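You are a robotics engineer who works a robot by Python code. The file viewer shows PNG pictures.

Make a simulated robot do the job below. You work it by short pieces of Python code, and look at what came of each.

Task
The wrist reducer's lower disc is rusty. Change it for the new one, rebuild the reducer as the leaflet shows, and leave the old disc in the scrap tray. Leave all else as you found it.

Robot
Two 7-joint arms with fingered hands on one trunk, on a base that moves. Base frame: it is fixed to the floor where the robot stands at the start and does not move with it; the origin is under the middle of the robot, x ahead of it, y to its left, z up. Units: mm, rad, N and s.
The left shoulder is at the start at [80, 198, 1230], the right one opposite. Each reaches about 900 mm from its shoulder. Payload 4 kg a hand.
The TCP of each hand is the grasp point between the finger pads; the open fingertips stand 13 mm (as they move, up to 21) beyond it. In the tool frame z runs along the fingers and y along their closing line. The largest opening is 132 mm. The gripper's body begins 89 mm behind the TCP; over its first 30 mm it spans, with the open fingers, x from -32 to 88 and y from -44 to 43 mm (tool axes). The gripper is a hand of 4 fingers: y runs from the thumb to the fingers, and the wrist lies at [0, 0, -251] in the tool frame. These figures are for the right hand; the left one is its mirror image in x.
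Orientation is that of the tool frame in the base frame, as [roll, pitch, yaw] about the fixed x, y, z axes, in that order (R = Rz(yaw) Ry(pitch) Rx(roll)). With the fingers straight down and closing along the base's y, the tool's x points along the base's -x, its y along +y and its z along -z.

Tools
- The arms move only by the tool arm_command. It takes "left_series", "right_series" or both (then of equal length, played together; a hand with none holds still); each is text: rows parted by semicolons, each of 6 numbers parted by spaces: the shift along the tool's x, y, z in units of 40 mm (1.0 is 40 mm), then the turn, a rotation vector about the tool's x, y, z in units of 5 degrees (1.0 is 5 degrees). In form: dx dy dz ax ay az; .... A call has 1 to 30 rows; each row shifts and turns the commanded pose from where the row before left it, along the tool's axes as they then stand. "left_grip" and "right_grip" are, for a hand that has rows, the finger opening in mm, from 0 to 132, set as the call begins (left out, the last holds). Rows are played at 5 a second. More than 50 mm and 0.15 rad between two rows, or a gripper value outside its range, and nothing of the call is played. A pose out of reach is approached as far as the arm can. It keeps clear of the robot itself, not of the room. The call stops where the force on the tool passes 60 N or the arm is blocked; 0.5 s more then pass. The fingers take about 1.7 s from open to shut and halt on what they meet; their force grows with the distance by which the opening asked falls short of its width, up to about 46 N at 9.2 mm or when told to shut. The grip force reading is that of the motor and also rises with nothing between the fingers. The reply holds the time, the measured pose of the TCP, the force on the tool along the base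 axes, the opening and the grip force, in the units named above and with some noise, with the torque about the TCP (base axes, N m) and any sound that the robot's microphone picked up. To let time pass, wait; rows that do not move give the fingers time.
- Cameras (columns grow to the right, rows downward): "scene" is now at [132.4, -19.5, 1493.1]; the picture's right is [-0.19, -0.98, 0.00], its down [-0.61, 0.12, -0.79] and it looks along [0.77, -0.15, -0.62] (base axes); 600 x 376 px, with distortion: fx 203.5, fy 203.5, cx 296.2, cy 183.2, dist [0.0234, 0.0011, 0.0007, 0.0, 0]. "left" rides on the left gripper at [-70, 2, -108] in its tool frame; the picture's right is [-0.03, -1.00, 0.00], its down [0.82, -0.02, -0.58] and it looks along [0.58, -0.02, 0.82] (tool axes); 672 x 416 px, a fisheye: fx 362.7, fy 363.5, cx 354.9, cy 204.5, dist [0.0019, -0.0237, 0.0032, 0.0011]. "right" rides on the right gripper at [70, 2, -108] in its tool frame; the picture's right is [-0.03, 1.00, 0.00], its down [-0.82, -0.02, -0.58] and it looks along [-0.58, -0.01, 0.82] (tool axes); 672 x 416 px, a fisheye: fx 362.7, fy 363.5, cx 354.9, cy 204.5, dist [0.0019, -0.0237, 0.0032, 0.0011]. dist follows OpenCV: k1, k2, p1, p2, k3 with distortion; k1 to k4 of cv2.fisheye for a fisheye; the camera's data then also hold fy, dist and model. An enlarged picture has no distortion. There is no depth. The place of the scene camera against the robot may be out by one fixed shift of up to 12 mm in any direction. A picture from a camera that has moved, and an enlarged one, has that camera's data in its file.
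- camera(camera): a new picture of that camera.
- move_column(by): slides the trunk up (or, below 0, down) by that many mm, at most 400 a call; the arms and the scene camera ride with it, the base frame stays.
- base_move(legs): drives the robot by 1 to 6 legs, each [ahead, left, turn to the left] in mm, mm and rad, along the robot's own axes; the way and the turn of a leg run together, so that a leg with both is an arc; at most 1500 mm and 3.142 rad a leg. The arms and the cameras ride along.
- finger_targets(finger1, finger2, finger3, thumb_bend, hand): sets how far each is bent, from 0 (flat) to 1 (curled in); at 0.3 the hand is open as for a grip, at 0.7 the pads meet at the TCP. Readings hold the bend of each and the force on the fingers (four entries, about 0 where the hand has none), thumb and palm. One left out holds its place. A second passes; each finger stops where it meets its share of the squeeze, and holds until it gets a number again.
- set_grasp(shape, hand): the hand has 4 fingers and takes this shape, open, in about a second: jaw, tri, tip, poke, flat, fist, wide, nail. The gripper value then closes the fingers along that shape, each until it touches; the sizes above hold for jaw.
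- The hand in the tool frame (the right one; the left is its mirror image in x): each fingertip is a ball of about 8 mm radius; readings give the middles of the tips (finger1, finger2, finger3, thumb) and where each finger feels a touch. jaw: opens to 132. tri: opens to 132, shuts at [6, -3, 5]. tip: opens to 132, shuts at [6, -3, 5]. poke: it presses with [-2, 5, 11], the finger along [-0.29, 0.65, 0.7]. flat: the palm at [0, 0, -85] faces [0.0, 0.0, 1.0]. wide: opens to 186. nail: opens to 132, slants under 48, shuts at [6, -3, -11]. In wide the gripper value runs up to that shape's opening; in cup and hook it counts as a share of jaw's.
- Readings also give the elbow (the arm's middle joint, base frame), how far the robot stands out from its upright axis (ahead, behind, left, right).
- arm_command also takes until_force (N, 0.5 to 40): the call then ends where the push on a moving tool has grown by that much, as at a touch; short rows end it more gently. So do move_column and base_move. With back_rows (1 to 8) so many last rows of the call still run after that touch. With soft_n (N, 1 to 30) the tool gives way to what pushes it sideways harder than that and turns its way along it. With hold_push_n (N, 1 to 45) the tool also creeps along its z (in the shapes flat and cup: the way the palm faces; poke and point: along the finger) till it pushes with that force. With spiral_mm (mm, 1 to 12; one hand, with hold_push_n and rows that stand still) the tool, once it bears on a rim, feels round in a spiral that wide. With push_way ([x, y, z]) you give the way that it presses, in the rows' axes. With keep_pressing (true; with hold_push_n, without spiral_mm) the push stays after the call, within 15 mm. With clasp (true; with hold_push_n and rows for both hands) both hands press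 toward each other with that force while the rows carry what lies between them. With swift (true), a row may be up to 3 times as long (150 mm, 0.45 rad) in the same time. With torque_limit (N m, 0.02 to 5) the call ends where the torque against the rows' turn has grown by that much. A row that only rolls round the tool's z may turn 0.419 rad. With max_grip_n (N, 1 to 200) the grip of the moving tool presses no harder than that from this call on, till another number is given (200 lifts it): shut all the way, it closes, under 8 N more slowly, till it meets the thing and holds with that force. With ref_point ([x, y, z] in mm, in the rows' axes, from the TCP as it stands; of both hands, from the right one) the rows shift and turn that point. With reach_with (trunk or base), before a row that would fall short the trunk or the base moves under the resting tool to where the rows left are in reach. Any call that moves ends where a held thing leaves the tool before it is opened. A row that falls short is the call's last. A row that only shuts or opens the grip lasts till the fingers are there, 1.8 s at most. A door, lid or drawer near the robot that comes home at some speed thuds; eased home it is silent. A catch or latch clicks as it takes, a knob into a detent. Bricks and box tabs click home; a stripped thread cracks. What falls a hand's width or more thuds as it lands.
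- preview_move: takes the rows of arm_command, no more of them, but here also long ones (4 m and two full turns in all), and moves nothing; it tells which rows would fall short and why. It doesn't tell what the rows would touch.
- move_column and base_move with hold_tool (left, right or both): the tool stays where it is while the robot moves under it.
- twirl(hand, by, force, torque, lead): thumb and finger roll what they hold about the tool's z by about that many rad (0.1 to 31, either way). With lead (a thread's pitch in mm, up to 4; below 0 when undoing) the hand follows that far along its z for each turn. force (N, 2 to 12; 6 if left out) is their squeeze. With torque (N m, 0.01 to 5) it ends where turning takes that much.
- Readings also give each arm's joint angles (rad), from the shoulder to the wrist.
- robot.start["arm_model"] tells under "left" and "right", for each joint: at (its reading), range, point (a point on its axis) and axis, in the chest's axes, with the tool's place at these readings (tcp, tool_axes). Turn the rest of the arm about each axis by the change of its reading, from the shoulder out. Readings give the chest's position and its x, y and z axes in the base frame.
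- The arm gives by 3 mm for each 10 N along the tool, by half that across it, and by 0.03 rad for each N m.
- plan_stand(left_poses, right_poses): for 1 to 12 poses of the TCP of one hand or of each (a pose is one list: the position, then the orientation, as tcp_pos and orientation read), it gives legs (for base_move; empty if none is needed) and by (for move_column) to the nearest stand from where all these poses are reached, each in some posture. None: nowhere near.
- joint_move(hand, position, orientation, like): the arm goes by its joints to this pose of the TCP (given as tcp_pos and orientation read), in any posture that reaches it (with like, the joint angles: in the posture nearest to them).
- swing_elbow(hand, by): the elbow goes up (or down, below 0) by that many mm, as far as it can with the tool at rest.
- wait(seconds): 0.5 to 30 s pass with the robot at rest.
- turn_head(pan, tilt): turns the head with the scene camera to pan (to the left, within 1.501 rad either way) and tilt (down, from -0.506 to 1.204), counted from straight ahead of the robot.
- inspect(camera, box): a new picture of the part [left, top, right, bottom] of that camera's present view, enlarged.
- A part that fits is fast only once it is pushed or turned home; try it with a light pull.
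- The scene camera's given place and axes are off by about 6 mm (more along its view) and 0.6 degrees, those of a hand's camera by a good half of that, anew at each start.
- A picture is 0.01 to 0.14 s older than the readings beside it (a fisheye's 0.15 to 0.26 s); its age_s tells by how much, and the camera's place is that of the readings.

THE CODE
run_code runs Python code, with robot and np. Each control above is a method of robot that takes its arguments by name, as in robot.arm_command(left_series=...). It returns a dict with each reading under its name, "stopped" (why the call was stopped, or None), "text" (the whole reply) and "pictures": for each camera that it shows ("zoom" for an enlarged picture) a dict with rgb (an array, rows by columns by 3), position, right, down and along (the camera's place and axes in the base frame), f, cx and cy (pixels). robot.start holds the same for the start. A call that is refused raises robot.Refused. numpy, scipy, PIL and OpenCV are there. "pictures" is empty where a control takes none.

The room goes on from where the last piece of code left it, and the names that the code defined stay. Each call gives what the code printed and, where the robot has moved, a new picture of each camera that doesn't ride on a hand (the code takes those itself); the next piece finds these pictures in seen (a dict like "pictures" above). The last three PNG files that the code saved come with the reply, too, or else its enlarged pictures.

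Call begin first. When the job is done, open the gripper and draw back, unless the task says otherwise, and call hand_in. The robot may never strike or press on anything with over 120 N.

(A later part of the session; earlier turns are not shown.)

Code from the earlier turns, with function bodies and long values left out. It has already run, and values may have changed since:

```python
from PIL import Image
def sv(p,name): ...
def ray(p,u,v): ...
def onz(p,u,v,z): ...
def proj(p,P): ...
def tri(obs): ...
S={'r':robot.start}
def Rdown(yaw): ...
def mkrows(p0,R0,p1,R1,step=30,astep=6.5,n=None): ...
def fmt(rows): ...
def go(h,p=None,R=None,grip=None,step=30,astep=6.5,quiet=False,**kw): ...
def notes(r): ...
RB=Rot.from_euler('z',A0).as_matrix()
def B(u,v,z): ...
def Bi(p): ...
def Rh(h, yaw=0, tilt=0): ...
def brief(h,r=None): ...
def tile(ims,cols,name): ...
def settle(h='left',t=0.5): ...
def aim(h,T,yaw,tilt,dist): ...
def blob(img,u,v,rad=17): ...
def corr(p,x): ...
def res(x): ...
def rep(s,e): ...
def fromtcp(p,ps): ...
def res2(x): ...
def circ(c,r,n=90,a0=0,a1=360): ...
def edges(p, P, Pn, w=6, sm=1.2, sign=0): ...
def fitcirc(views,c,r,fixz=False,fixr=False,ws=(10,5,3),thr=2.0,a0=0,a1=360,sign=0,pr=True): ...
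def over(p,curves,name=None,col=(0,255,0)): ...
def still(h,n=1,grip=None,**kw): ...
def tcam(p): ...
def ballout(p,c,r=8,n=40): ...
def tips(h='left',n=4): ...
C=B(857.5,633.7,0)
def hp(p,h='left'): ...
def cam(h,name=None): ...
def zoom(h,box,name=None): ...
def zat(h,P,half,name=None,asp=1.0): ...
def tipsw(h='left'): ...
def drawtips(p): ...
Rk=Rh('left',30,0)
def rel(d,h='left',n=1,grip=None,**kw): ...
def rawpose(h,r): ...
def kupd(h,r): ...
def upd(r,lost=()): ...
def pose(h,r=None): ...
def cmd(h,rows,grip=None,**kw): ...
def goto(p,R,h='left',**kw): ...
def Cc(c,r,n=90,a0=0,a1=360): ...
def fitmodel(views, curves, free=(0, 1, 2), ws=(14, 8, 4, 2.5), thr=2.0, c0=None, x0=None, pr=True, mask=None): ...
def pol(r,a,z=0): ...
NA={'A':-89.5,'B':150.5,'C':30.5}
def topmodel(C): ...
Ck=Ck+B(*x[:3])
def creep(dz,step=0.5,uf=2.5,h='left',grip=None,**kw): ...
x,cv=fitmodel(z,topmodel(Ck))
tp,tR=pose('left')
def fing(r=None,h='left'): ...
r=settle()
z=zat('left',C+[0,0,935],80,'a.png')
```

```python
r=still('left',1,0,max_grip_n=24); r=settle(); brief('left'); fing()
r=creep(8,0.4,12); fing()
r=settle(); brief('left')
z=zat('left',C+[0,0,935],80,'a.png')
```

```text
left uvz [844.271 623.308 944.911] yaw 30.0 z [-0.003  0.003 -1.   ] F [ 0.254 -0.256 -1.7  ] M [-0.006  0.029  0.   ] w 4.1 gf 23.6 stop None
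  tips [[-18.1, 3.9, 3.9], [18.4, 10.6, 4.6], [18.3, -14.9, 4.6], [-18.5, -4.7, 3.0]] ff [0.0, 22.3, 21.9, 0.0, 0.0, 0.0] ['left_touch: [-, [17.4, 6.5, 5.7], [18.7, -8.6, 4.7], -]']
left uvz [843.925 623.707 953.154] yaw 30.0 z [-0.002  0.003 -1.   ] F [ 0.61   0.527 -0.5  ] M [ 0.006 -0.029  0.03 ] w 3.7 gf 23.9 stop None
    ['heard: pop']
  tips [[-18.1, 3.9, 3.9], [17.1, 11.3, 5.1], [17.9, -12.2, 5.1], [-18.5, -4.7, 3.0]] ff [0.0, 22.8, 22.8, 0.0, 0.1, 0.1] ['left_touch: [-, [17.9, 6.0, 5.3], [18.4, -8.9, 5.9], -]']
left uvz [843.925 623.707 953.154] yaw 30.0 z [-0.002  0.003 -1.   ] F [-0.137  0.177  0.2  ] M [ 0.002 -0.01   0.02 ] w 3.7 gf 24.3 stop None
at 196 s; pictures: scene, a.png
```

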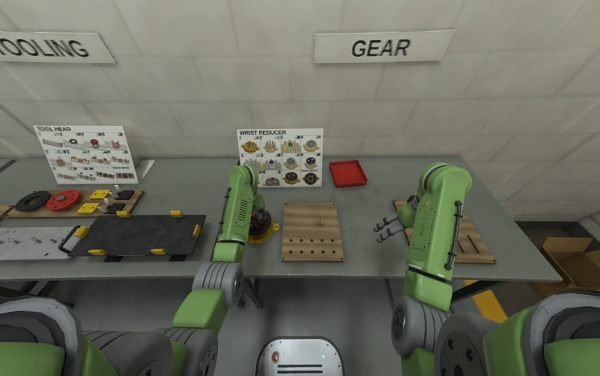

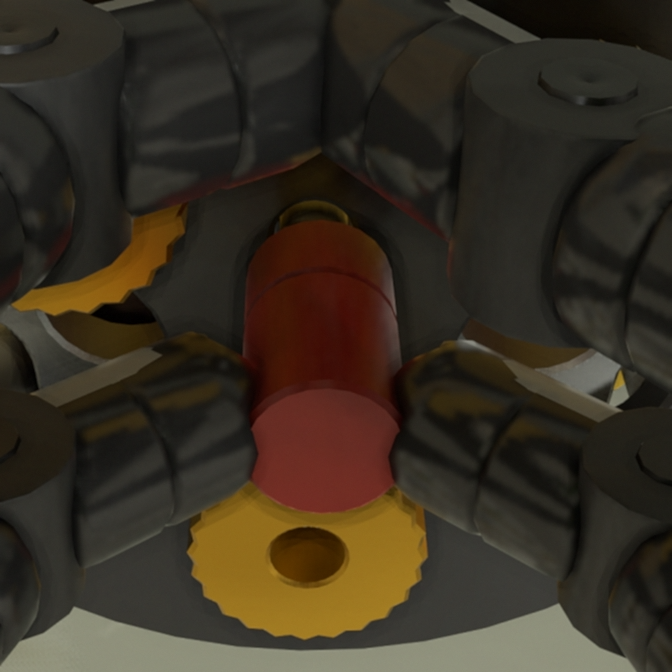

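```python
r=creep(12,1.0,6); settle()
zk1=zat('left',C+[0,0,935],90,'a.png'); S['knob_lift']=pose('left')
r=still('left',1,0,max_grip_n=14)
rel((0,0,30),n=3)
KP=B(930,395,0)
goto(KP+[0,0,995]-Rk@[18,0,0],Rk,step=20)
goto(KP+[0,0,910]-Rk@[18,0,0],Rk,step=15); fing()
z=zat('left',KP+[0,0,890],90,'b.png')
```

```text
left uvz [843.601 623.743 965.596] yaw 30.0 z [-0.002  0.003 -1.   ] F [ 0.134 -0.687  0.1  ] M [-0.006 -0.022 -0.04 ] w 3.7 gf 23.9 stop None
left uvz [914.738 386.195 994.958] yaw 30.0 z [-0.002  0.002 -1.   ] F [-0.254  0.256 -0.9  ] M [-0.039 -0.008 -0.02 ] w 3.3 gf 13.5 stop None
left uvz [912.287 387.671 925.346] yaw 30.0 z [ 0.004 -0.003 -1.   ] F [ 0.096 -0.491 -0.2  ] M [ 0.032  0.047 -0.01 ] w 3.3 gf 14.0 stop None
    ['left hand out of reach, approached as far as the arm can: row 6 (row 6: the arm is stretched; short by 15.0 mm and 0.0 rad)']
left uvz [912.391 387.644 925.124] yaw 30.0 z [ 0.004 -0.003 -1.   ] F [ 0.373  0.175 -0.3  ] M [ 0.01   0.002 -0.03 ] w 3.3 gf 14.1 stop None
  tips [[-18.1, 3.9, 3.9], [17.1, 11.3, 5.1], [17.7, -14.3, 4.7], [-18.9, -5.0, 4.4]] ff [0.0, 14.3, 14.3, 0.0, 0.0, 0.0] ['left_touch: [-, [17.3, 6.4, 4.8], [18.6, -9.5, 4.6], -]']
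at 207 s; pictures: scene, a.png, b.png
```

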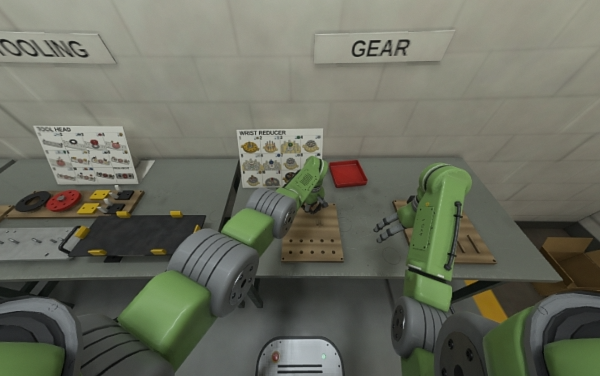

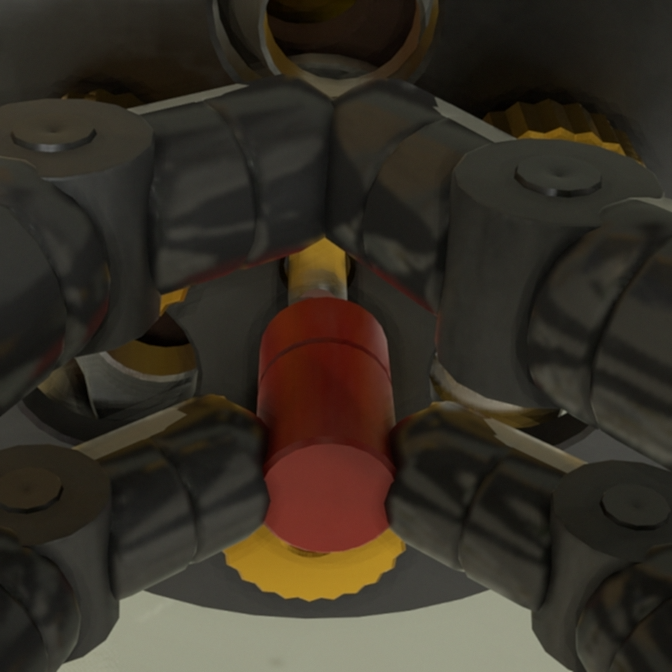

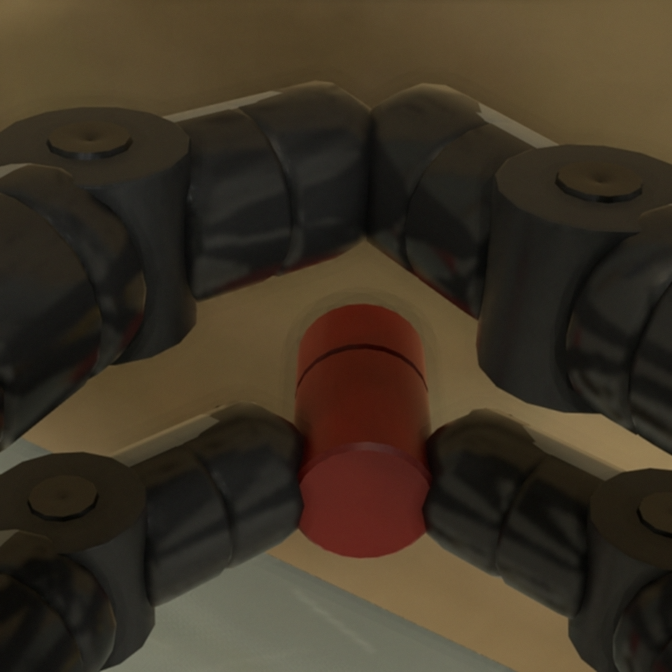

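```python
rel((0,0,15),n=2)
r=upd(robot.move_column(by=-75,hold_tool='left'),('left','right')); brief('left'); brief('right'); print(r['chest position'],r['left_joint angles'])
goto(KP+[0,0,908]-Rk@[18,0,0],Rk,step=10)
r=creep(-14,0.5,2.5); fing()
z=zat('left',KP+[0,0,890],90,'b.png')
```

```text
left uvz [912.918 385.976 941.29 ] yaw 30.0 z [ 0.004 -0.003 -1.   ] F [-0.215  0.06   0.5  ] M [-0.002  0.01   0.   ] w 3.3 gf 13.9 stop None
right uvz [ 707.93   116.342 1003.261] yaw 0.1 z [ 0.001  0.001 -1.   ] F [-0.977  0.828  0.1  ] M [0.039 0.008 0.02 ] w 131.8 gf 0.0 stop None
[369.8, 381.1, 1347.3] [-0.445, 0.922, 0.045, 0.763, 2.403, 2.138, 1.798]
left uvz [913.687 385.896 906.464] yaw 30.1 z [-0.002  0.001 -1.   ] F [ 0.429 -0.629 -0.3  ] M [ 0.    0.   -0.03] w 3.3 gf 14.1 stop None
left uvz [913.879 385.748 900.771] yaw 30.2 z [-0.002  0.002 -1.   ] F [-0.512 -0.508  2.1  ] M [-0.051  0.    -0.03 ] w 3.3 gf 14.4 stop stopped in row 17 (left hand): the force on the tool changed by as much as was asked; the commanded pose now lies on the row's line, as far along as the tool got
    ["stopped in row 17 (left hand): the force on the tool changed by as much as was asked; the commanded pose now lies on the row's line, as far along as the tool got"]
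  tips [[-18.1, 3.9, 3.9], [17.1, 11.3, 5.1], [17.7, -14.3, 4.7], [-18.9, -5.0, 4.4]] ff [0.1, 14.7, 14.3, 0.1, 0.1, 0.0] ['left_touch: [-, [17.8, 7.2, 4.4], [18.7, -8.6, 5.2], -]']
at 216 s; pictures: scene, b.png
```

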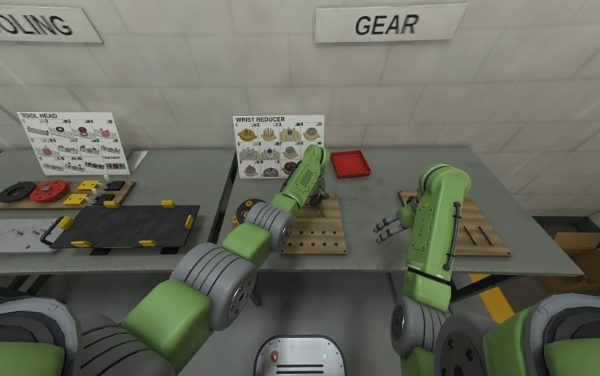

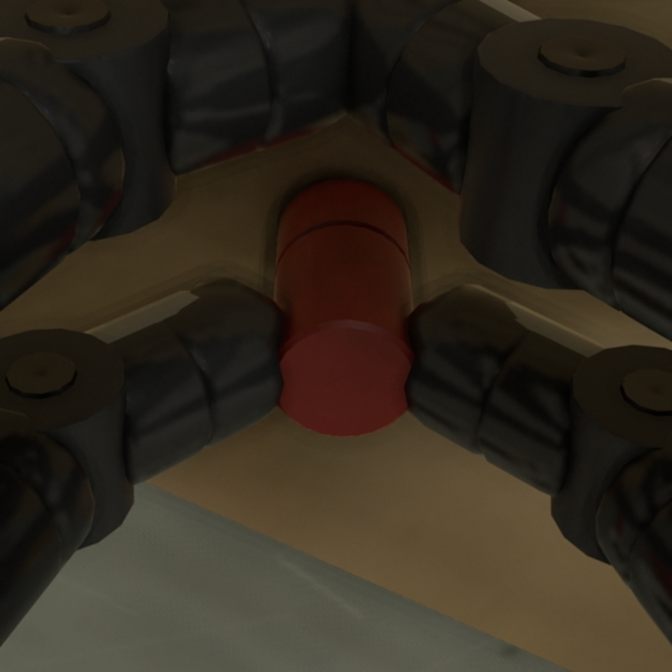

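```python
S['knob_place']=pose('left')
r=still('left',1,0,max_grip_n=4); fing()
r=still('left',2,20); fing()
r=still('left',2,30)
rel((0,0,25),n=4); settle()
z=zat('left',KP+[0,0,890],90,'a.png')
goto(B(860,420,990),Rh('left',0,0))
C=B(858.5,633,0)
goto(C+B(-15,0,985),Rh('left',0,0),grip=70)
z=zat('left',C+[0,0,925],140,'b.png')
```

```text
tips [[-18.1, 5.7, 4.4], [17.1, 11.3, 5.1], [18.2, -14.9, 4.9], [-17.8, -6.1, 5.0]] ff [0.0, 7.6, 7.4, 0.0, 0.0, 0.1] ['left_touch: [-, [19.1, 6.6, 6.4], [19.5, -9.0, 4.3], -]']
  tips [[-18.3, 17.8, 5.2], [18.2, 18.2, 5.3], [18.0, -17.6, 5.4], [-17.9, -18.4, 5.4]] ff [0.1, 0.1, 0.0, 0.1, 0.0, 0.1] []
left uvz [859.287 420.114 989.627] yaw -0.1 z [-0.003  0.    -1.   ] F [ 0.081  0.627 -0.4  ] M [-0.016 -0.023  0.02 ] w 29.2 gf 0.0 stop None
left uvz [842.687 633.199 985.04 ] yaw -0.1 z [ 0.001 -0.001 -1.   ] F [-0.137  0.177  0.8  ] M [0.028 0.016 0.03 ] w 69.9 gf 0.0 stop None
at 226 s; pictures: scene, a.png, b.png
```

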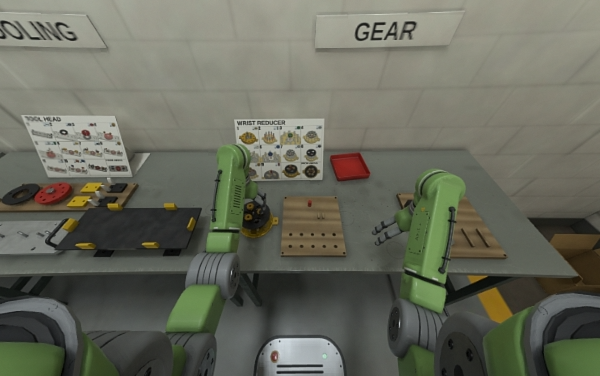

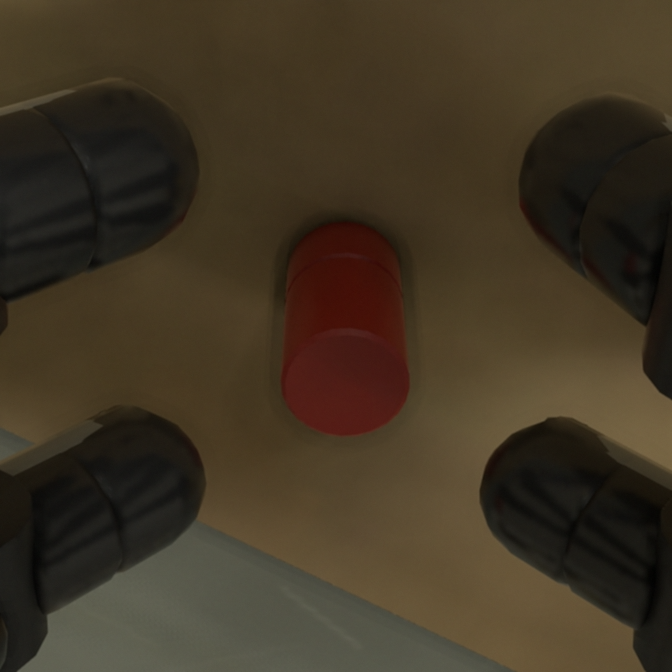

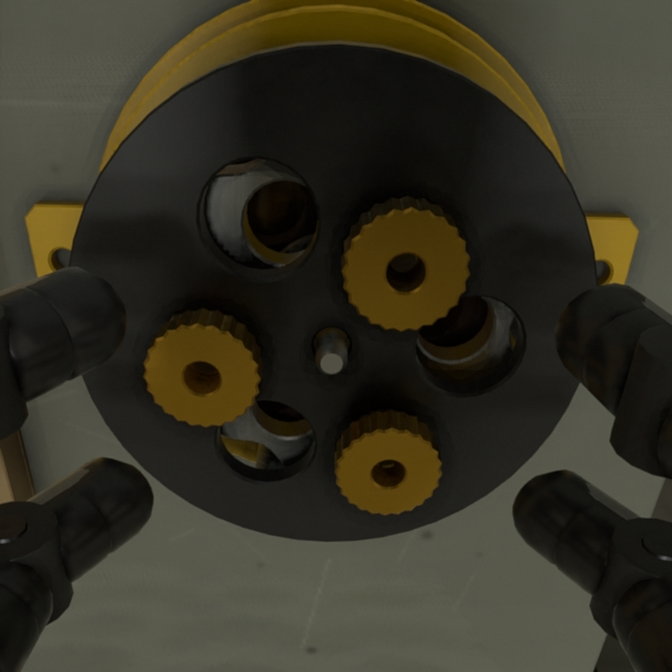

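```python
def nutmodel(C,keys='ABC',zt=933):
    M=[]
    for k in keys: M+=[Cc(C+pol(31,NA[k],zt),4.3,30),Cc(C+pol(31,NA[k],zt),13.7,50)]
    return M
z=zat('left',C+[0,0,925],140)
x,cv=fitmodel(z,nutmodel(C),free=(0,1,2,3),c0=C)
for k in 'ABC':
    c,r=fitcirc([z],C+pol(31,NA[k],933)+B(*x[:3]),4.3,fixz=True,ws=(6,3))
for zz_ in (921,923,925): print(zz_,Bi(onz(z,331,362,zz_)))
RW=(B(770,440,965),Rh('right',65,40))
print(robot.preview_move(right_series=fmt(mkrows(*pose('right'),*RW)))['text'])
```

```text
fit [-0.16 -0.29 -0.04 -0.12  0.    0.  ] n 235 of 240 med 0.48
circle [858.61 601.72 932.96] r 4.42 n 118 med 0.27
circle [831.4  648.03 932.96] r 4.33 n 120 med 0.24
circle [885.11 648.42 932.96] r 4.34 n 120 med 0.22
921 [859.553 632.725 921.   ]
923 [858.551 632.686 923.   ]
925 [857.548 632.646 925.   ]
right hand would fall short: row 11, 12 (row 11: joint 3, 5 at its end (1 is at the shoulder); short by 10.0 mm and 0.052 rad; another posture of the arm reaches the last pose; with reach_with the robot looks for a place from which the rows are in reach)
right fingertips at the last pose, as now bent (base frame): [[774.0, 319.0, 949.0], [791.0, 341.0, 972.0], [910.0, 254.0, 973.0], [894.0, 232.0, 950.0]]
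at 226 s; pictures: scene, 394_zoom.png
```

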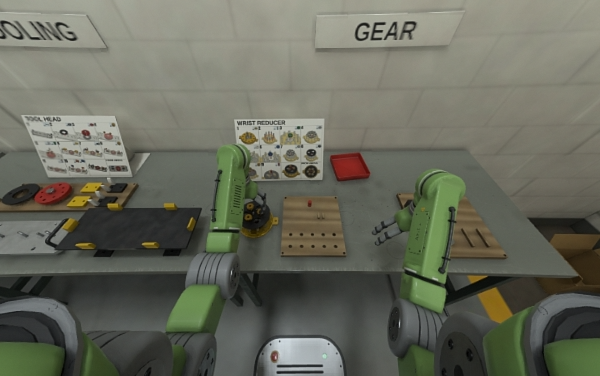

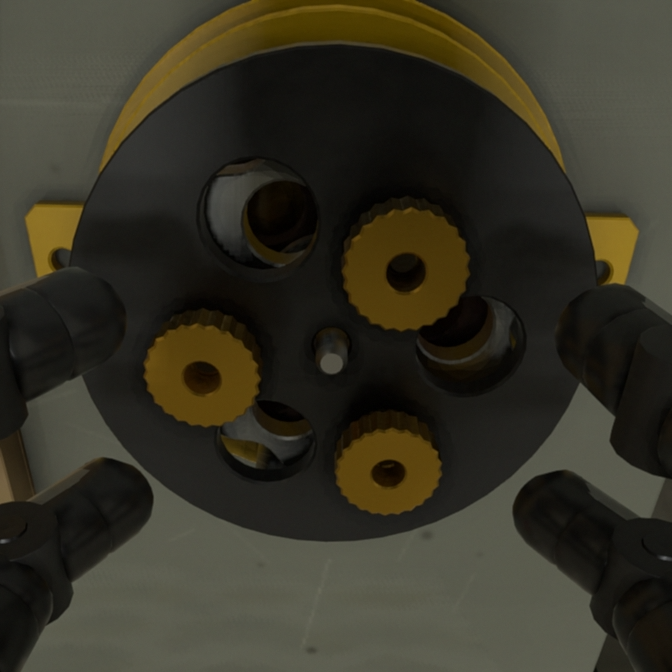

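```python
C=B(858.35,632.7,0); NA={'A':-89.6,'B':150.4,'C':30.4}
def prev(h,p,R):
    t=robot.preview_move(**{h+'_series':fmt(mkrows(*pose(h),p,R))})['text']; return t.split('\n')[0][:230]
for u,v,z_,yaw,tilt in [(770,440,950,65,40),(740,470,950,50,40),(720,480,950,45,42),(760,420,945,60,42),(740,420,945,55,45),(800,420,945,70,45)]:
    print(u,v,z_,yaw,tilt,prev('right',B(u,v,z_),Rh('right',yaw,tilt)))
print(S['r']['right_joint angles'])
```

```text
770 440 950 65 40 right hand would fall short: row 11, 12 (row 11: joint 5 at its end (1 is at the shoulder); short by 24.0 mm and 0.087 rad; another posture of the arm reaches the last pose; with reach_with the robot looks for a place from which t
740 470 950 50 40 right hand would fall short: row 12 (row 12: joint 5 at its end (1 is at the shoulder); short by 25.0 mm and 0.07 rad; another posture of the arm reaches the last pose; with reach_with the robot looks for a place from which the ro
720 480 950 45 42 every row is in reach
760 420 945 60 42 right hand would fall short: row 10, 11, 12 (row 10: joint 5 at its end (1 is at the shoulder); short by 9.0 mm and 0.035 rad; another posture of the arm reaches the last pose; with reach_with the robot looks for a place from whic
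740 420 945 55 45 right hand would fall short: row 9, 10, 11 (row 9: joint 5 at its end (1 is at the shoulder); short by 18.0 mm and 0.07 rad; another posture of the arm reaches the last pose; with reach_with the robot looks for a place from which 
800 420 945 70 45 right hand would fall short: row 10, 11, 12, 13 (row 10: joint 5 at its end (1 is at the shoulder); short by 9.0 mm and 0.035 rad; another posture of the arm reaches the last pose; with reach_with the robot looks for a place from 
[0.379, -0.506, 1.436, 1.121, 1.901, 2.803, -0.049]
at 226 s; pictures: scene
```

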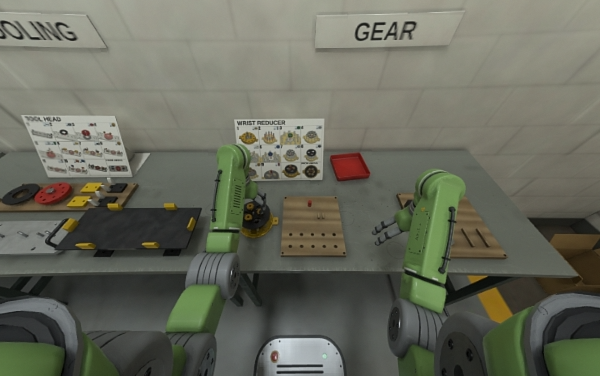

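```python
RW=(B(720,480,950),Rh('right',45,42)); RP=(B(700,130,1000),Rh('right',0,0))
goto(*RW,h='right'); print(S['r']['right_joint angles'])
nA=C+pol(31,NA['A'])
goto(nA+[0,0,950],Rh('left',0,0),grip=20)
print([l for l in still('left',1)['text'].split('\n') if 'allow' in l],S['r']['left_joint angles'])
pr=cam('right','a.png')
def zr(P,half,name=None,asp=1.0):
    z=zat('right',P,half,None,asp)
    if name: Image.fromarray(z['rgb'][::-1,::-1]).save(name)
    return z
z2=zr(nA+[0,0,940],80,'b.png')
```

```text
right uvz [719.499 480.895 951.286] yaw 44.8 z [ 0.473  0.468 -0.746] F [-0.015  1.118  0.   ] M [-0.004  0.02   0.   ] w 131.8 gf 0.0 stop None
[-0.454, -0.407, 0.429, 2.063, 2.857, 1.66, 0.784]
left uvz [858.958 601.641 950.236] yaw -0.0 z [-0. -0. -1.] F [ 0.371 -0.335 -0.6  ] M [ 0.016 -0.028  0.   ] w 19.6 gf 0.1 stop None
["left joints allow a turn about the tool's z of: [4.014, -2.618]"] [-0.093, 0.194, 0.852, 0.901, 2.131, 2.534, 0.646]
at 232 s; pictures: scene, a.png, b.png
```

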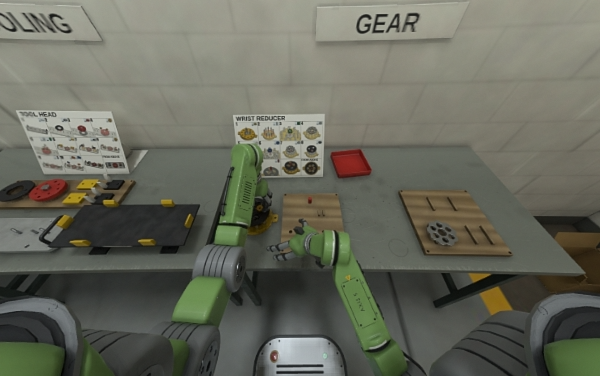

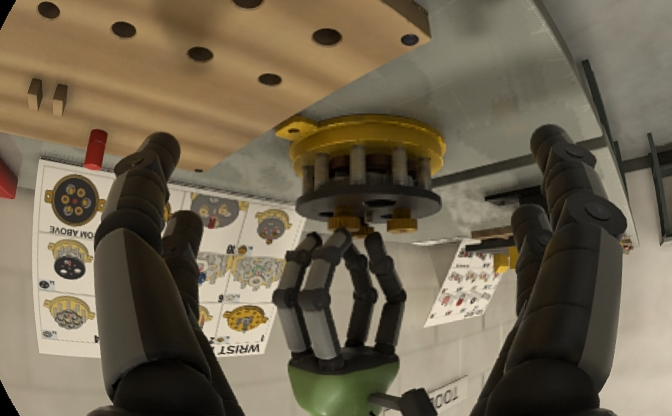

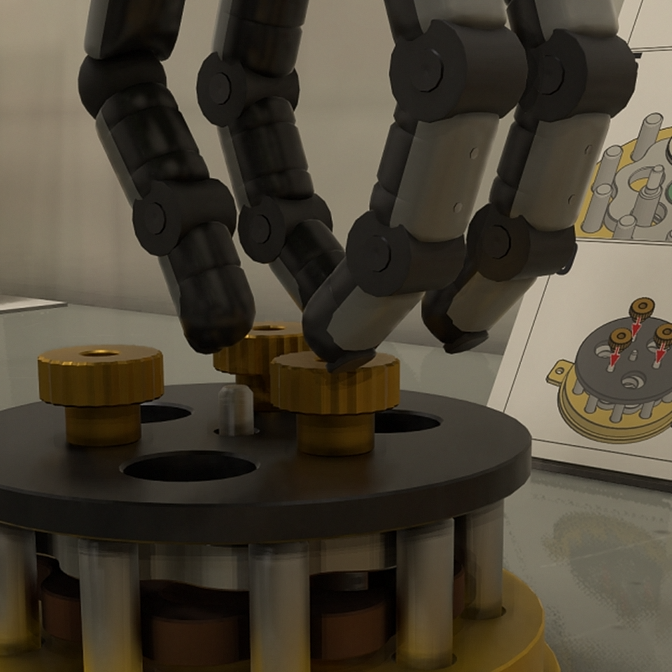

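```python
def fmask(p,P):
    # False where a fingertip/finger hides the point (rough: chain of balls)
    tp,tR=p['tcp']; T=np.array(S['r']['left_fingertips']); o=p['position']
    d=P-o; L=np.linalg.norm(d,axis=1); d=d/L[:,None]; ok=np.ones(len(P),bool)
    for t in T:
        sg=np.sign(t[1]); k=np.array([-sg*0,sg*52.,-70])  # towards the middle knuckle
        mid=np.array([t[0],sg*(40+abs(t[1])*0.42),-42.]); base=np.array([t[0],sg*35,-90.])
        d1=t+ (mid-t)*0.5+np.array([0,sg*3,3.])
        pts=[t+(d1-t)*s for s in np.linspace(0,1,6)]+[d1+(mid-d1)*s for s in np.linspace(0,1,5)]+[mid+(base-mid)*s for s in np.linspace(0,1,7)]
        for i,c in enumerate(pts):
            c=tp+tR@c-o; a=d@c; dist=np.linalg.norm(c-a[:,None]*d,axis=1)
            ok&=~((dist<(9.5 if i<3 else 13))&(a<L+5))
    return ok
z=zat('left',nA+[0,0,930],110)
x,cv=fitmodel(z,nutmodel(C),mask=fmask); over(z,[c[fmask(z,c)] for c in cv],'a.png')
nA1=nA+B(x[0],x[1],0); dz=x[2]
still('left',1,17)
goto(nA1+[0,0,944+dz],Rh('left',0,0))
r=creep(-9.5,1,3); fing()
r=still('left',1,0,max_grip_n=10); settle(); brief('left'); fing()
z=zat('left',nA+[0,0,930],90,'b.png'); zr(nA+[0,0,935],70,'c.png');
```

```text
fit [-0.39  0.31  0.36  0.    0.    0.  ] n 89 of 240 med 0.60
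left uvz [858.753 601.828 944.171] yaw -0.0 z [-0. -0. -1.] F [ 0.211 -1.08   0.4  ] M [ 0.023 -0.016  0.02 ] w 16.4 gf 0.0 stop None
left uvz [859.068 601.364 934.585] yaw -0.0 z [-0. -0. -1.] F [0.081 0.627 0.4  ] M [ 0.004 -0.02   0.   ] w 16.4 gf 0.0 stop None
  tips [[-18.0, 16.0, 4.3], [17.9, 16.3, 4.8], [18.2, -15.6, 4.8], [-18.0, -16.1, 5.3]] ff [0.0, 0.1, 0.0, 0.0, 0.0, 0.0] []
left uvz [859.086 601.21  934.551] yaw -0.0 z [-0. -0. -1.] F [-1.197 -0.132 -0.4  ] M [-0.002 -0.041  0.02 ] w 1.9 gf 7.6 stop None
  tips [[-17.8, 6.0, 4.5], [17.7, 6.3, 3.6], [18.6, -6.5, 5.0], [-19.4, -8.7, 4.3]] ff [6.8, 0.0, 9.2, 0.0, 5.5, 0.0] ['left_touch: [[-13.6, 3.4, 4.4], -, [14.6, -2.8, 4.8], [-13.8, -5.7, 3.4]]']
at 238 s; pictures: scene, a.png, b.png, c.png
```

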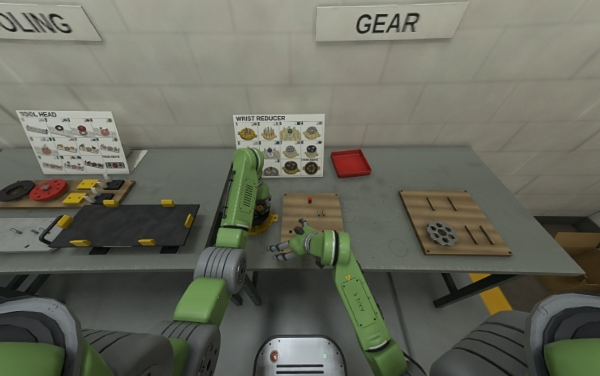

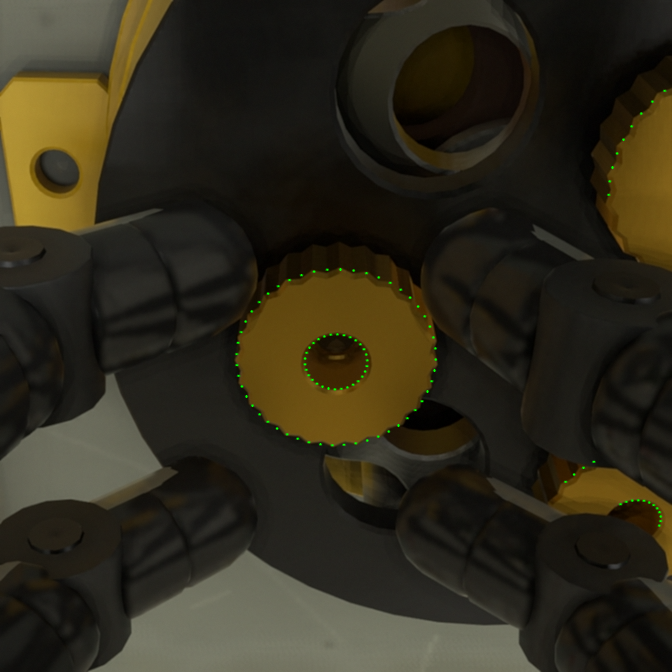

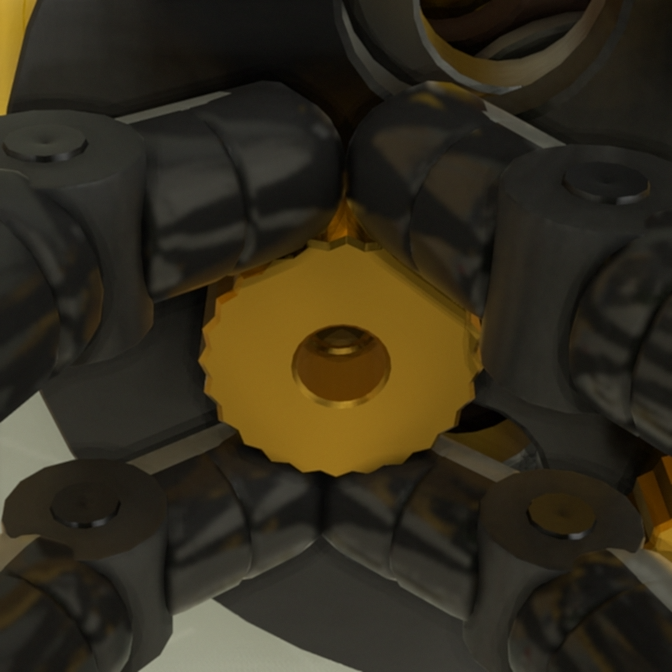

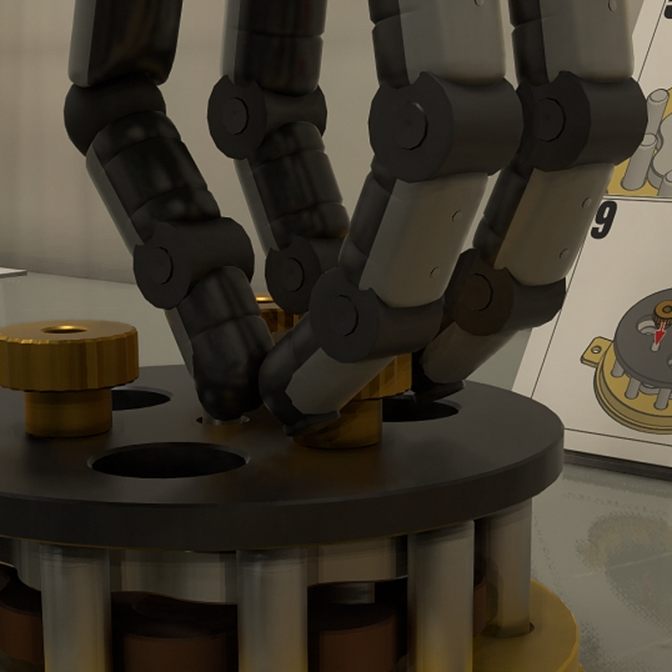

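```python
def yawof(h='left'):
    R=RB.T@pose(h)[1]; x=R[:,0]*(-1 if h=='right' else 1); return np.degrees(np.arctan2(x[1],x[0]))
def turn(deg,dz=0,step=6,grip=None,ref=None,**kw):
    # turn about the vertical (deg, counter-clockwise from above), rising by dz
    n=int(np.ceil(abs(deg)/step)); r=None
    for i in range(0,n,30):
        m=min(30,n-i); p,R=pose('left'); a=R.T@[0,0,1]
        rows=[list(a*dz/n/40)+list(a*deg/n/5)]*m
        if ref is not None: kw['ref_point']=list(map(float,ref))
        r=cmd('left',rows,grip,**kw)
        if r['stopped'] or 'out of reach' in r['text']: break
    return r
ims=[zat('left',nA+[0,0,930],90)['rgb']]
for d in [5,5,10,20]:
    r=turn(d,step=2.5,torque_limit=0.5); brief('left'); fing(); settle()
    if r['stopped']: break
ims.append(zat('left',nA+[0,0,930],90)['rgb']); tile(ims,2,'a.png')
zr(nA+[0,0,915],100,'c.png');
```

```text
left uvz [859.116 601.009 934.617] yaw 5.0 z [-0.    -0.001 -1.   ] F [-0.749 -0.86  -0.3  ] M [-0.02  -0.004 -0.01 ] w 0.7 gf 7.7 stop None
  tips [[-18.1, 4.9, 4.8], [17.8, 5.6, 4.8], [18.6, -6.5, 5.0], [-19.4, -8.7, 4.3]] ff [8.5, 0.0, 13.0, 0.0, 6.7, 0.0] ['left_touch: [[-14.7, 0.9, 5.0], -, [15.6, -4.1, 5.5], [-15.3, -5.8, 3.3]]']
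left uvz [859.143 600.922 934.63 ] yaw 10.0 z [-0.    -0.001 -1.   ] F [-1.238 -0.446 -0.6  ] M [ 0.    0.   -0.04] w 0.0 gf 10.2 stop None
  tips [[-18.1, 4.9, 4.8], [17.8, 5.6, 4.8], [18.0, -5.2, 6.0], [-19.1, -7.0, 3.9]] ff [11.9, 0.1, 0.1, 0.0, 9.1, 0.1] ['left_touch: [[-14.7, 1.1, 5.2], -, -, [-15.7, -2.9, 3.8]]']
left uvz [859.143 600.922 934.63 ] yaw 20.0 z [-0.    -0.001 -1.   ] F [-0.843  0.141  0.3  ] M [-0.045 -0.029 -0.02 ] w 0.0 gf 10.2 stop None
  tips [[-18.1, 4.9, 4.8], [17.8, 5.6, 4.8], [18.0, -5.2, 6.0], [-19.1, -7.0, 3.9]] ff [11.9, 0.0, 0.1, 0.0, 9.2, 0.1] ['left_touch: [[-15.1, 0.7, 5.5], -, -, [-15.9, -3.2, 4.0]]']
left uvz [859.635 600.97  934.595] yaw 40.0 z [ 0.001 -0.001 -1.   ] F [ 3.704 -0.703  0.6  ] M [-0.01  -0.053 -0.04 ] w 0.0 gf 10.0 stop None
  tips [[-18.1, 4.9, 4.8], [17.8, 5.6, 4.8], [18.0, -5.2, 6.0], [-19.1, -7.0, 3.9]] ff [11.9, 0.0, 0.0, 0.0, 0.1, 0.0] ['left_touch: [[-14.6, 1.0, 5.2], -, -, -]']
at 245 s; pictures: scene, a.png, c.png
```

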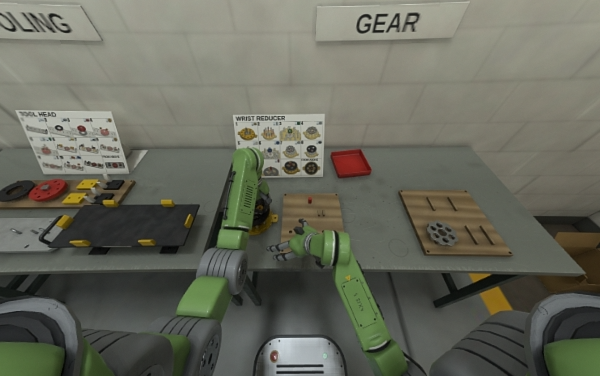

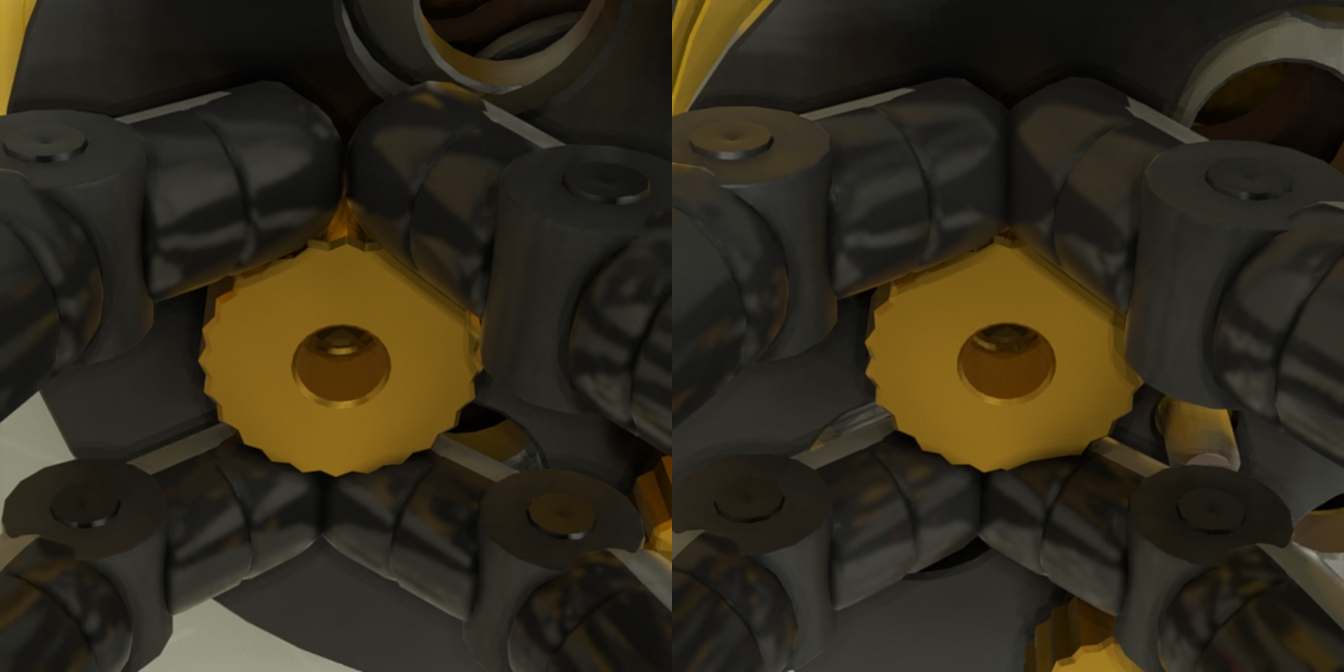

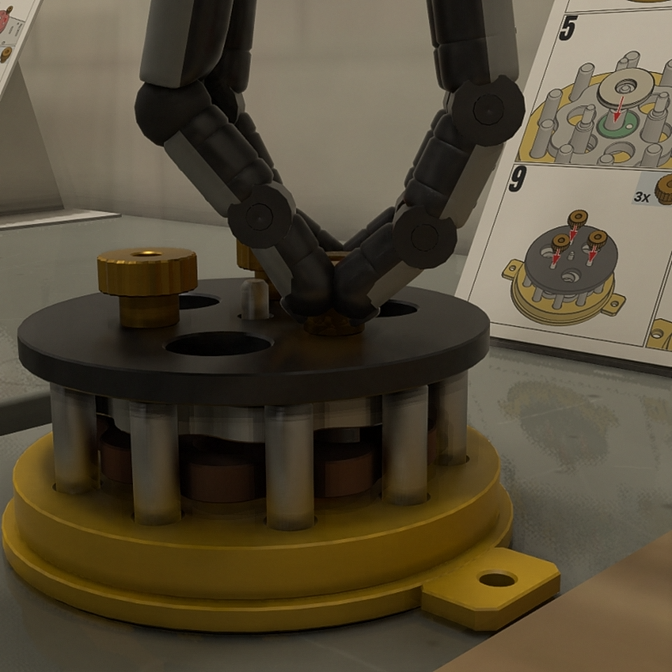

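```python
def knurl(z,c,Ns=(24,),pr=False):
    P,Pn=Cc(c,13.7,360); q,n,st=edges(z,P,Pn,8,sm=0.8)
    d=((q-proj(z,P))*n).sum(1); a=np.radians(np.arange(360.))
    rel_=(np.degrees(a)-yawof()+180)%360-180
    ok=(st>4)&(abs(rel_)<100)&fmask(z,P)|((st>4)&(abs(rel_)<105)&(abs(rel_)>60))|((st>4)&(abs(rel_)<20))
    out=[]
    for N in Ns:
        A=np.stack([np.ones(360),np.cos(a),np.sin(a),np.cos(N*a),np.sin(N*a)],1)[ok]
        w=np.linalg.lstsq(A,d[ok],rcond=None)[0]; out.append((N,round(float(np.hypot(w[3],w[4])),2),round(float(np.degrees(np.arctan2(w[4],w[3]))/N%(360/N)),1)))
    return out
def nuttop(z,c,pr=False):
    x,cv=fitmodel(z,[Cc(c,4.3,60),Cc(c,13.7,120)],free=(0,1),ws=(14,8,4),pr=pr); return c+B(*x[:3])
z=zat('left',nA+[0,0,930],70); c=nuttop(z,nA+[0,0,933],True); print(knurl(z,c,range(20,33)))
for i in range(5):
    turn(4,step=4); settle(); z=zat('left',nA+[0,0,930],70); c=nuttop(z,nA+[0,0,933]); print(round(yawof(),1),knurl(z,c),Bi(c),S['r']['left_moment'],S['r']['left_ft_force'])
sv(z,'a.png')
```

```text
fit [0.09 0.24 0.   0.   0.   0.  ] n 134 of 180 med 1.69
[(20, 1.28, 14.9), (21, 0.88, 5.9), (22, 2.01, 7.1), (23, 0.75, 4.3), (24, 2.77, 2.5), (25, 1.77, 3.2), (26, 1.26, 11.5), (27, 1.84, 11.7), (28, 0.59, 8.0), (29, 1.67, 7.2), (30, 0.65, 7.6), (31, 0.12, 2.8), (32, 0.42, 10.0)]
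44.0 [(24, 2.53, 6.7)] [858.546 601.881 933.   ] [0.0, -0.06, -0.04] [3.8, -0.7, -0.9]
48.0 [(24, 2.84, 11.1)] [858.465 601.819 933.   ] [-0.03, -0.02, -0.01] [2.3, -0.6, 0.3]
52.1 [(24, 2.95, 0.6)] [858.892 601.807 933.   ] [-0.03, -0.01, -0.04] [3.2, -0.8, 0.3]
56.1 [(24, 2.81, 3.7)] [858.827 601.74  933.   ] [-0.06, -0.02, -0.01] [2.4, -0.2, 0.6]
60.1 [(24, 2.56, 7.8)] [858.767 601.585 933.   ] [-0.03, -0.03, -0.03] [2.9, -0.8, -0.8]
at 250 s; pictures: scene, a.png
```

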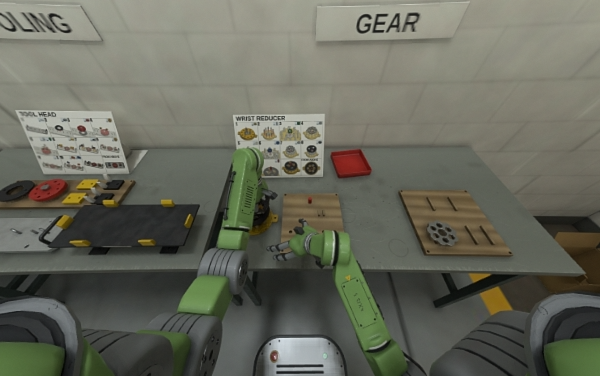

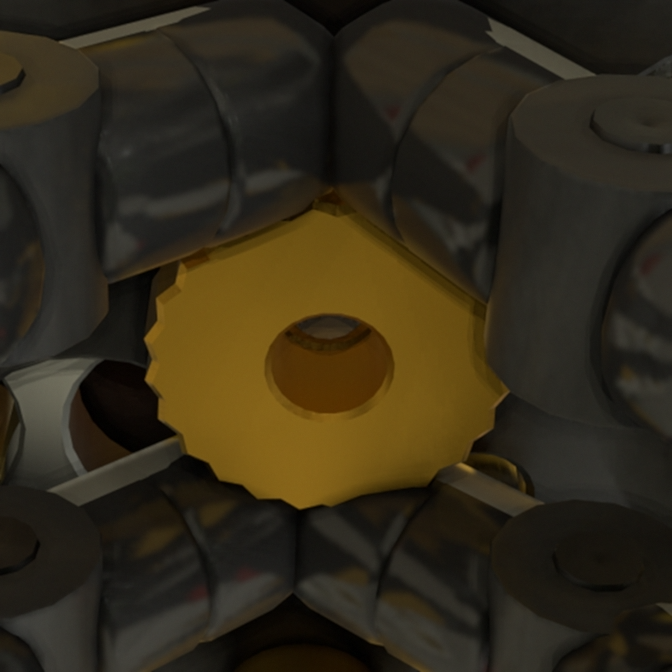

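```python
r=turn(35,dz=0.2,torque_limit=0.5); settle(); brief('left')
r=turn(35,dz=0.2,torque_limit=0.5); settle(); brief('left'); fing()
still('left',2,17); rel((0,0,14),n=4); settle(); brief('left')
z3=zr(nA+[0,0,925],56,'a.png')
z=zat('left',nA+[0,0,930],110,'b.png')
x,cv=fitmodel(z,nutmodel(C,'BC'),mask=fmask); x,cv=fitmodel(z,nutmodel(C,'A'),mask=fmask)
```

```text
left uvz [859.956 601.186 934.462] yaw 95.1 z [ 0.001  0.003 -1.   ] F [ 2.503  2.833 -0.6  ] M [ 0.004 -0.02  -0.04 ] w 0.0 gf 10.6 stop None
left uvz [860.037 601.739 934.416] yaw 130.2 z [-0.002  0.005 -1.   ] F [-1.138  4.261  0.5  ] M [-0.012  0.008 -0.03 ] w 0.0 gf 10.0 stop None
  tips [[-18.1, 4.9, 4.8], [17.8, 5.6, 4.8], [18.0, -5.2, 6.0], [-19.1, -7.0, 3.9]] ff [11.9, 0.0, 0.1, 0.1, 0.1, 0.1] ['left_touch: [[-15.8, 0.7, 5.8], -, -, -]']
left uvz [860.026 601.265 948.202] yaw 130.2 z [-0.002  0.006 -1.   ] F [-0.45   0.218 -0.3  ] M [ 0.024  0.035 -0.01 ] w 17.8 gf 0.2 stop None
fit [ 0.1   1.36 -1.5   0.    0.    0.  ] n 57 of 160 med 0.35
fit [ 0.61  0.82 -0.02  0.    0.    0.  ] n 70 of 80 med 0.45
at 258 s; pictures: scene, a.png, b.png
```

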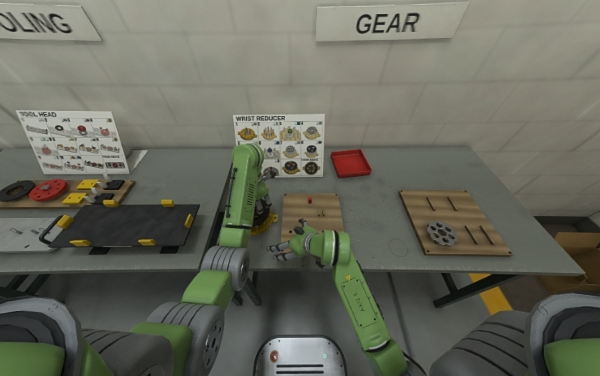

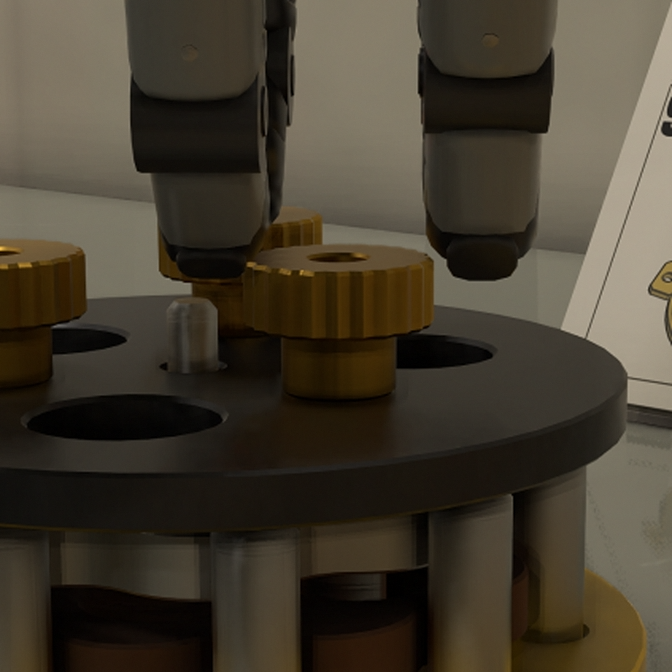

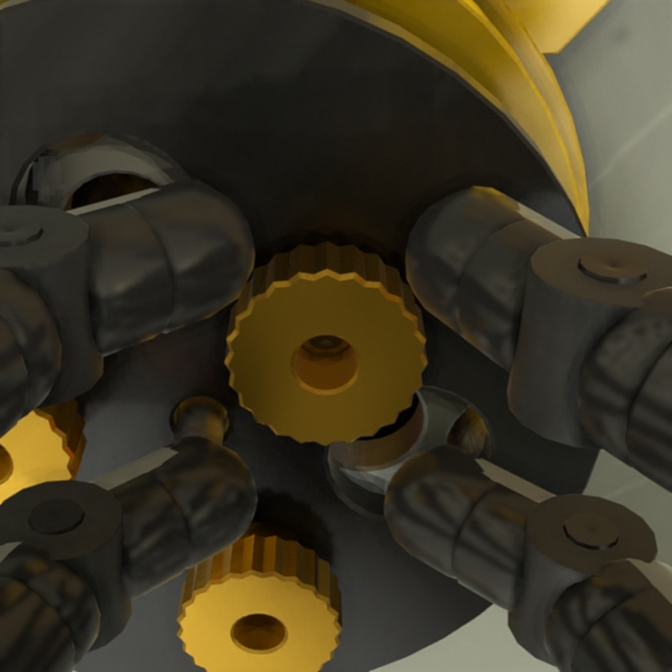

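```python
def roll_to(y,cur=None):
    d=y-S['yaw']; n=int(np.ceil(abs(d)/18))
    if n: 
        r=cmd('left',[[0,0,0,0,0,-d/n/5]]*n)
        if r['stopped'] or 'out of reach' in r['text']: brief('left',r)
    S['yaw']=y
S['yaw']=yawof()
def nut_center(c,zt,others=None,show=None):
    z=zat('left',c+[0,0,zt],90)
    x,cv=fitmodel(z,[Cc(c+[0,0,zt],4.3,60),Cc(c+[0,0,zt],13.7,120)],free=(0,1,2),mask=fmask,ws=(20,12,6,4))
    if show: over(z,[k[fmask(z,k)][::2] for k in cv],show)
    return x
def side_h(c,zt):
    # nut top height from the observer camera
    z=zr(c+[0,0,zt-5],50); return z
roll_to(-180); goto(nA+[0,0,947],Rh('left',-180,0))
x=nut_center(nA,933.8,show='a.png')
goto(nA+B(x[0],x[1],944.5+x[2]),Rh('left',-180,0)); r=creep(-9.5,1,3)
still('left',1,0,max_grip_n=10); settle(); brief('left'); fing()
for i in range(4):
    r=turn(77.5,dz=0.3,step=8,torque_limit=0.4); S['yaw']+=77.5; settle(); brief('left')
    if r['stopped']: break
still('left',2,17); rel((0,0,14),n=4); settle(); brief('left')
z4=zr(nA+[0,0,925],56); tile([z3['rgb'][::-1,::-1],z4['rgb'][::-1,::-1]],2,'b.png')
```

```text
left uvz [858.732 601.597 947.331] yaw -179.8 z [ 0.002  0.002 -1.   ] F [ 0.625 -0.591 -0.6  ] M [-0.01  -0.002 -0.02 ] w 17.8 gf 0.1 stop None
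fit [ 0.46  0.84 -0.34  0.    0.    0.  ] n 155 of 180 med 0.82
left uvz [858.806 602.747 944.473] yaw -179.9 z [ 0.001  0.001 -1.   ] F [-0.488  0.414 -0.2  ] M [ 0.012 -0.008  0.   ] w 17.8 gf 0.1 stop None
left uvz [858.909 602.636 934.931] yaw -179.9 z [ 0.001  0.002 -1.   ] F [-0.448  0.728  0.   ] M [-0.014  0.018  0.03 ] w 17.8 gf 0.1 stop None
left uvz [859.006 602.594 934.828] yaw -179.9 z [ 0.001  0.    -1.   ] F [-0.685  0.376 -3.   ] M [0.02  0.004 0.03 ] w 1.1 gf 9.8 stop None
  tips [[-17.4, 6.7, 4.1], [18.4, 4.6, 4.2], [18.0, -7.4, 3.1], [-19.0, -5.8, 3.7]] ff [8.8, 9.0, 0.1, 0.1, 8.9, 0.0] ['left_touch: [[-15.2, 2.4, 3.7], [14.4, 0.4, 4.1], -, [-14.9, -2.2, 4.8]]']
left uvz [859.062 602.208 935.166] yaw -102.4 z [-0.002  0.    -1.   ] F [-0.894 -2.722  0.4  ] M [-0.022  0.006  0.   ] w 0.2 gf 9.4 stop None
left uvz [859.435 601.47  935.956] yaw -24.8 z [-0.001 -0.003 -1.   ] F [ 3.149 -2.034 -0.6  ] M [ 0.023 -0.016 -0.03 ] w 0.2 gf 9.8 stop None
left uvz [859.851 601.393 936.342] yaw 52.5 z [ 0.003 -0.001 -1.   ] F [ 3.017 -0.837 -0.3  ] M [ 0.049 -0.041 -0.04 ] w 0.2 gf 9.9 stop None
left uvz [859.22  601.695 936.617] yaw 130.0 z [ 0.001  0.002 -1.   ] F [ 3.253 -0.485  0.5  ] M [-0.004 -0.031 -0.02 ] w 0.2 gf 9.7 stop None
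left uvz [858.726 601.609 949.878] yaw 129.9 z [ 0.001  0.003 -1.   ] F [-0.271  0.864 -0.1  ] M [ 0.008  0.012 -0.01 ] w 17.1 gf 0.1 stop None
at 285 s; pictures: scene, a.png, b.png
```

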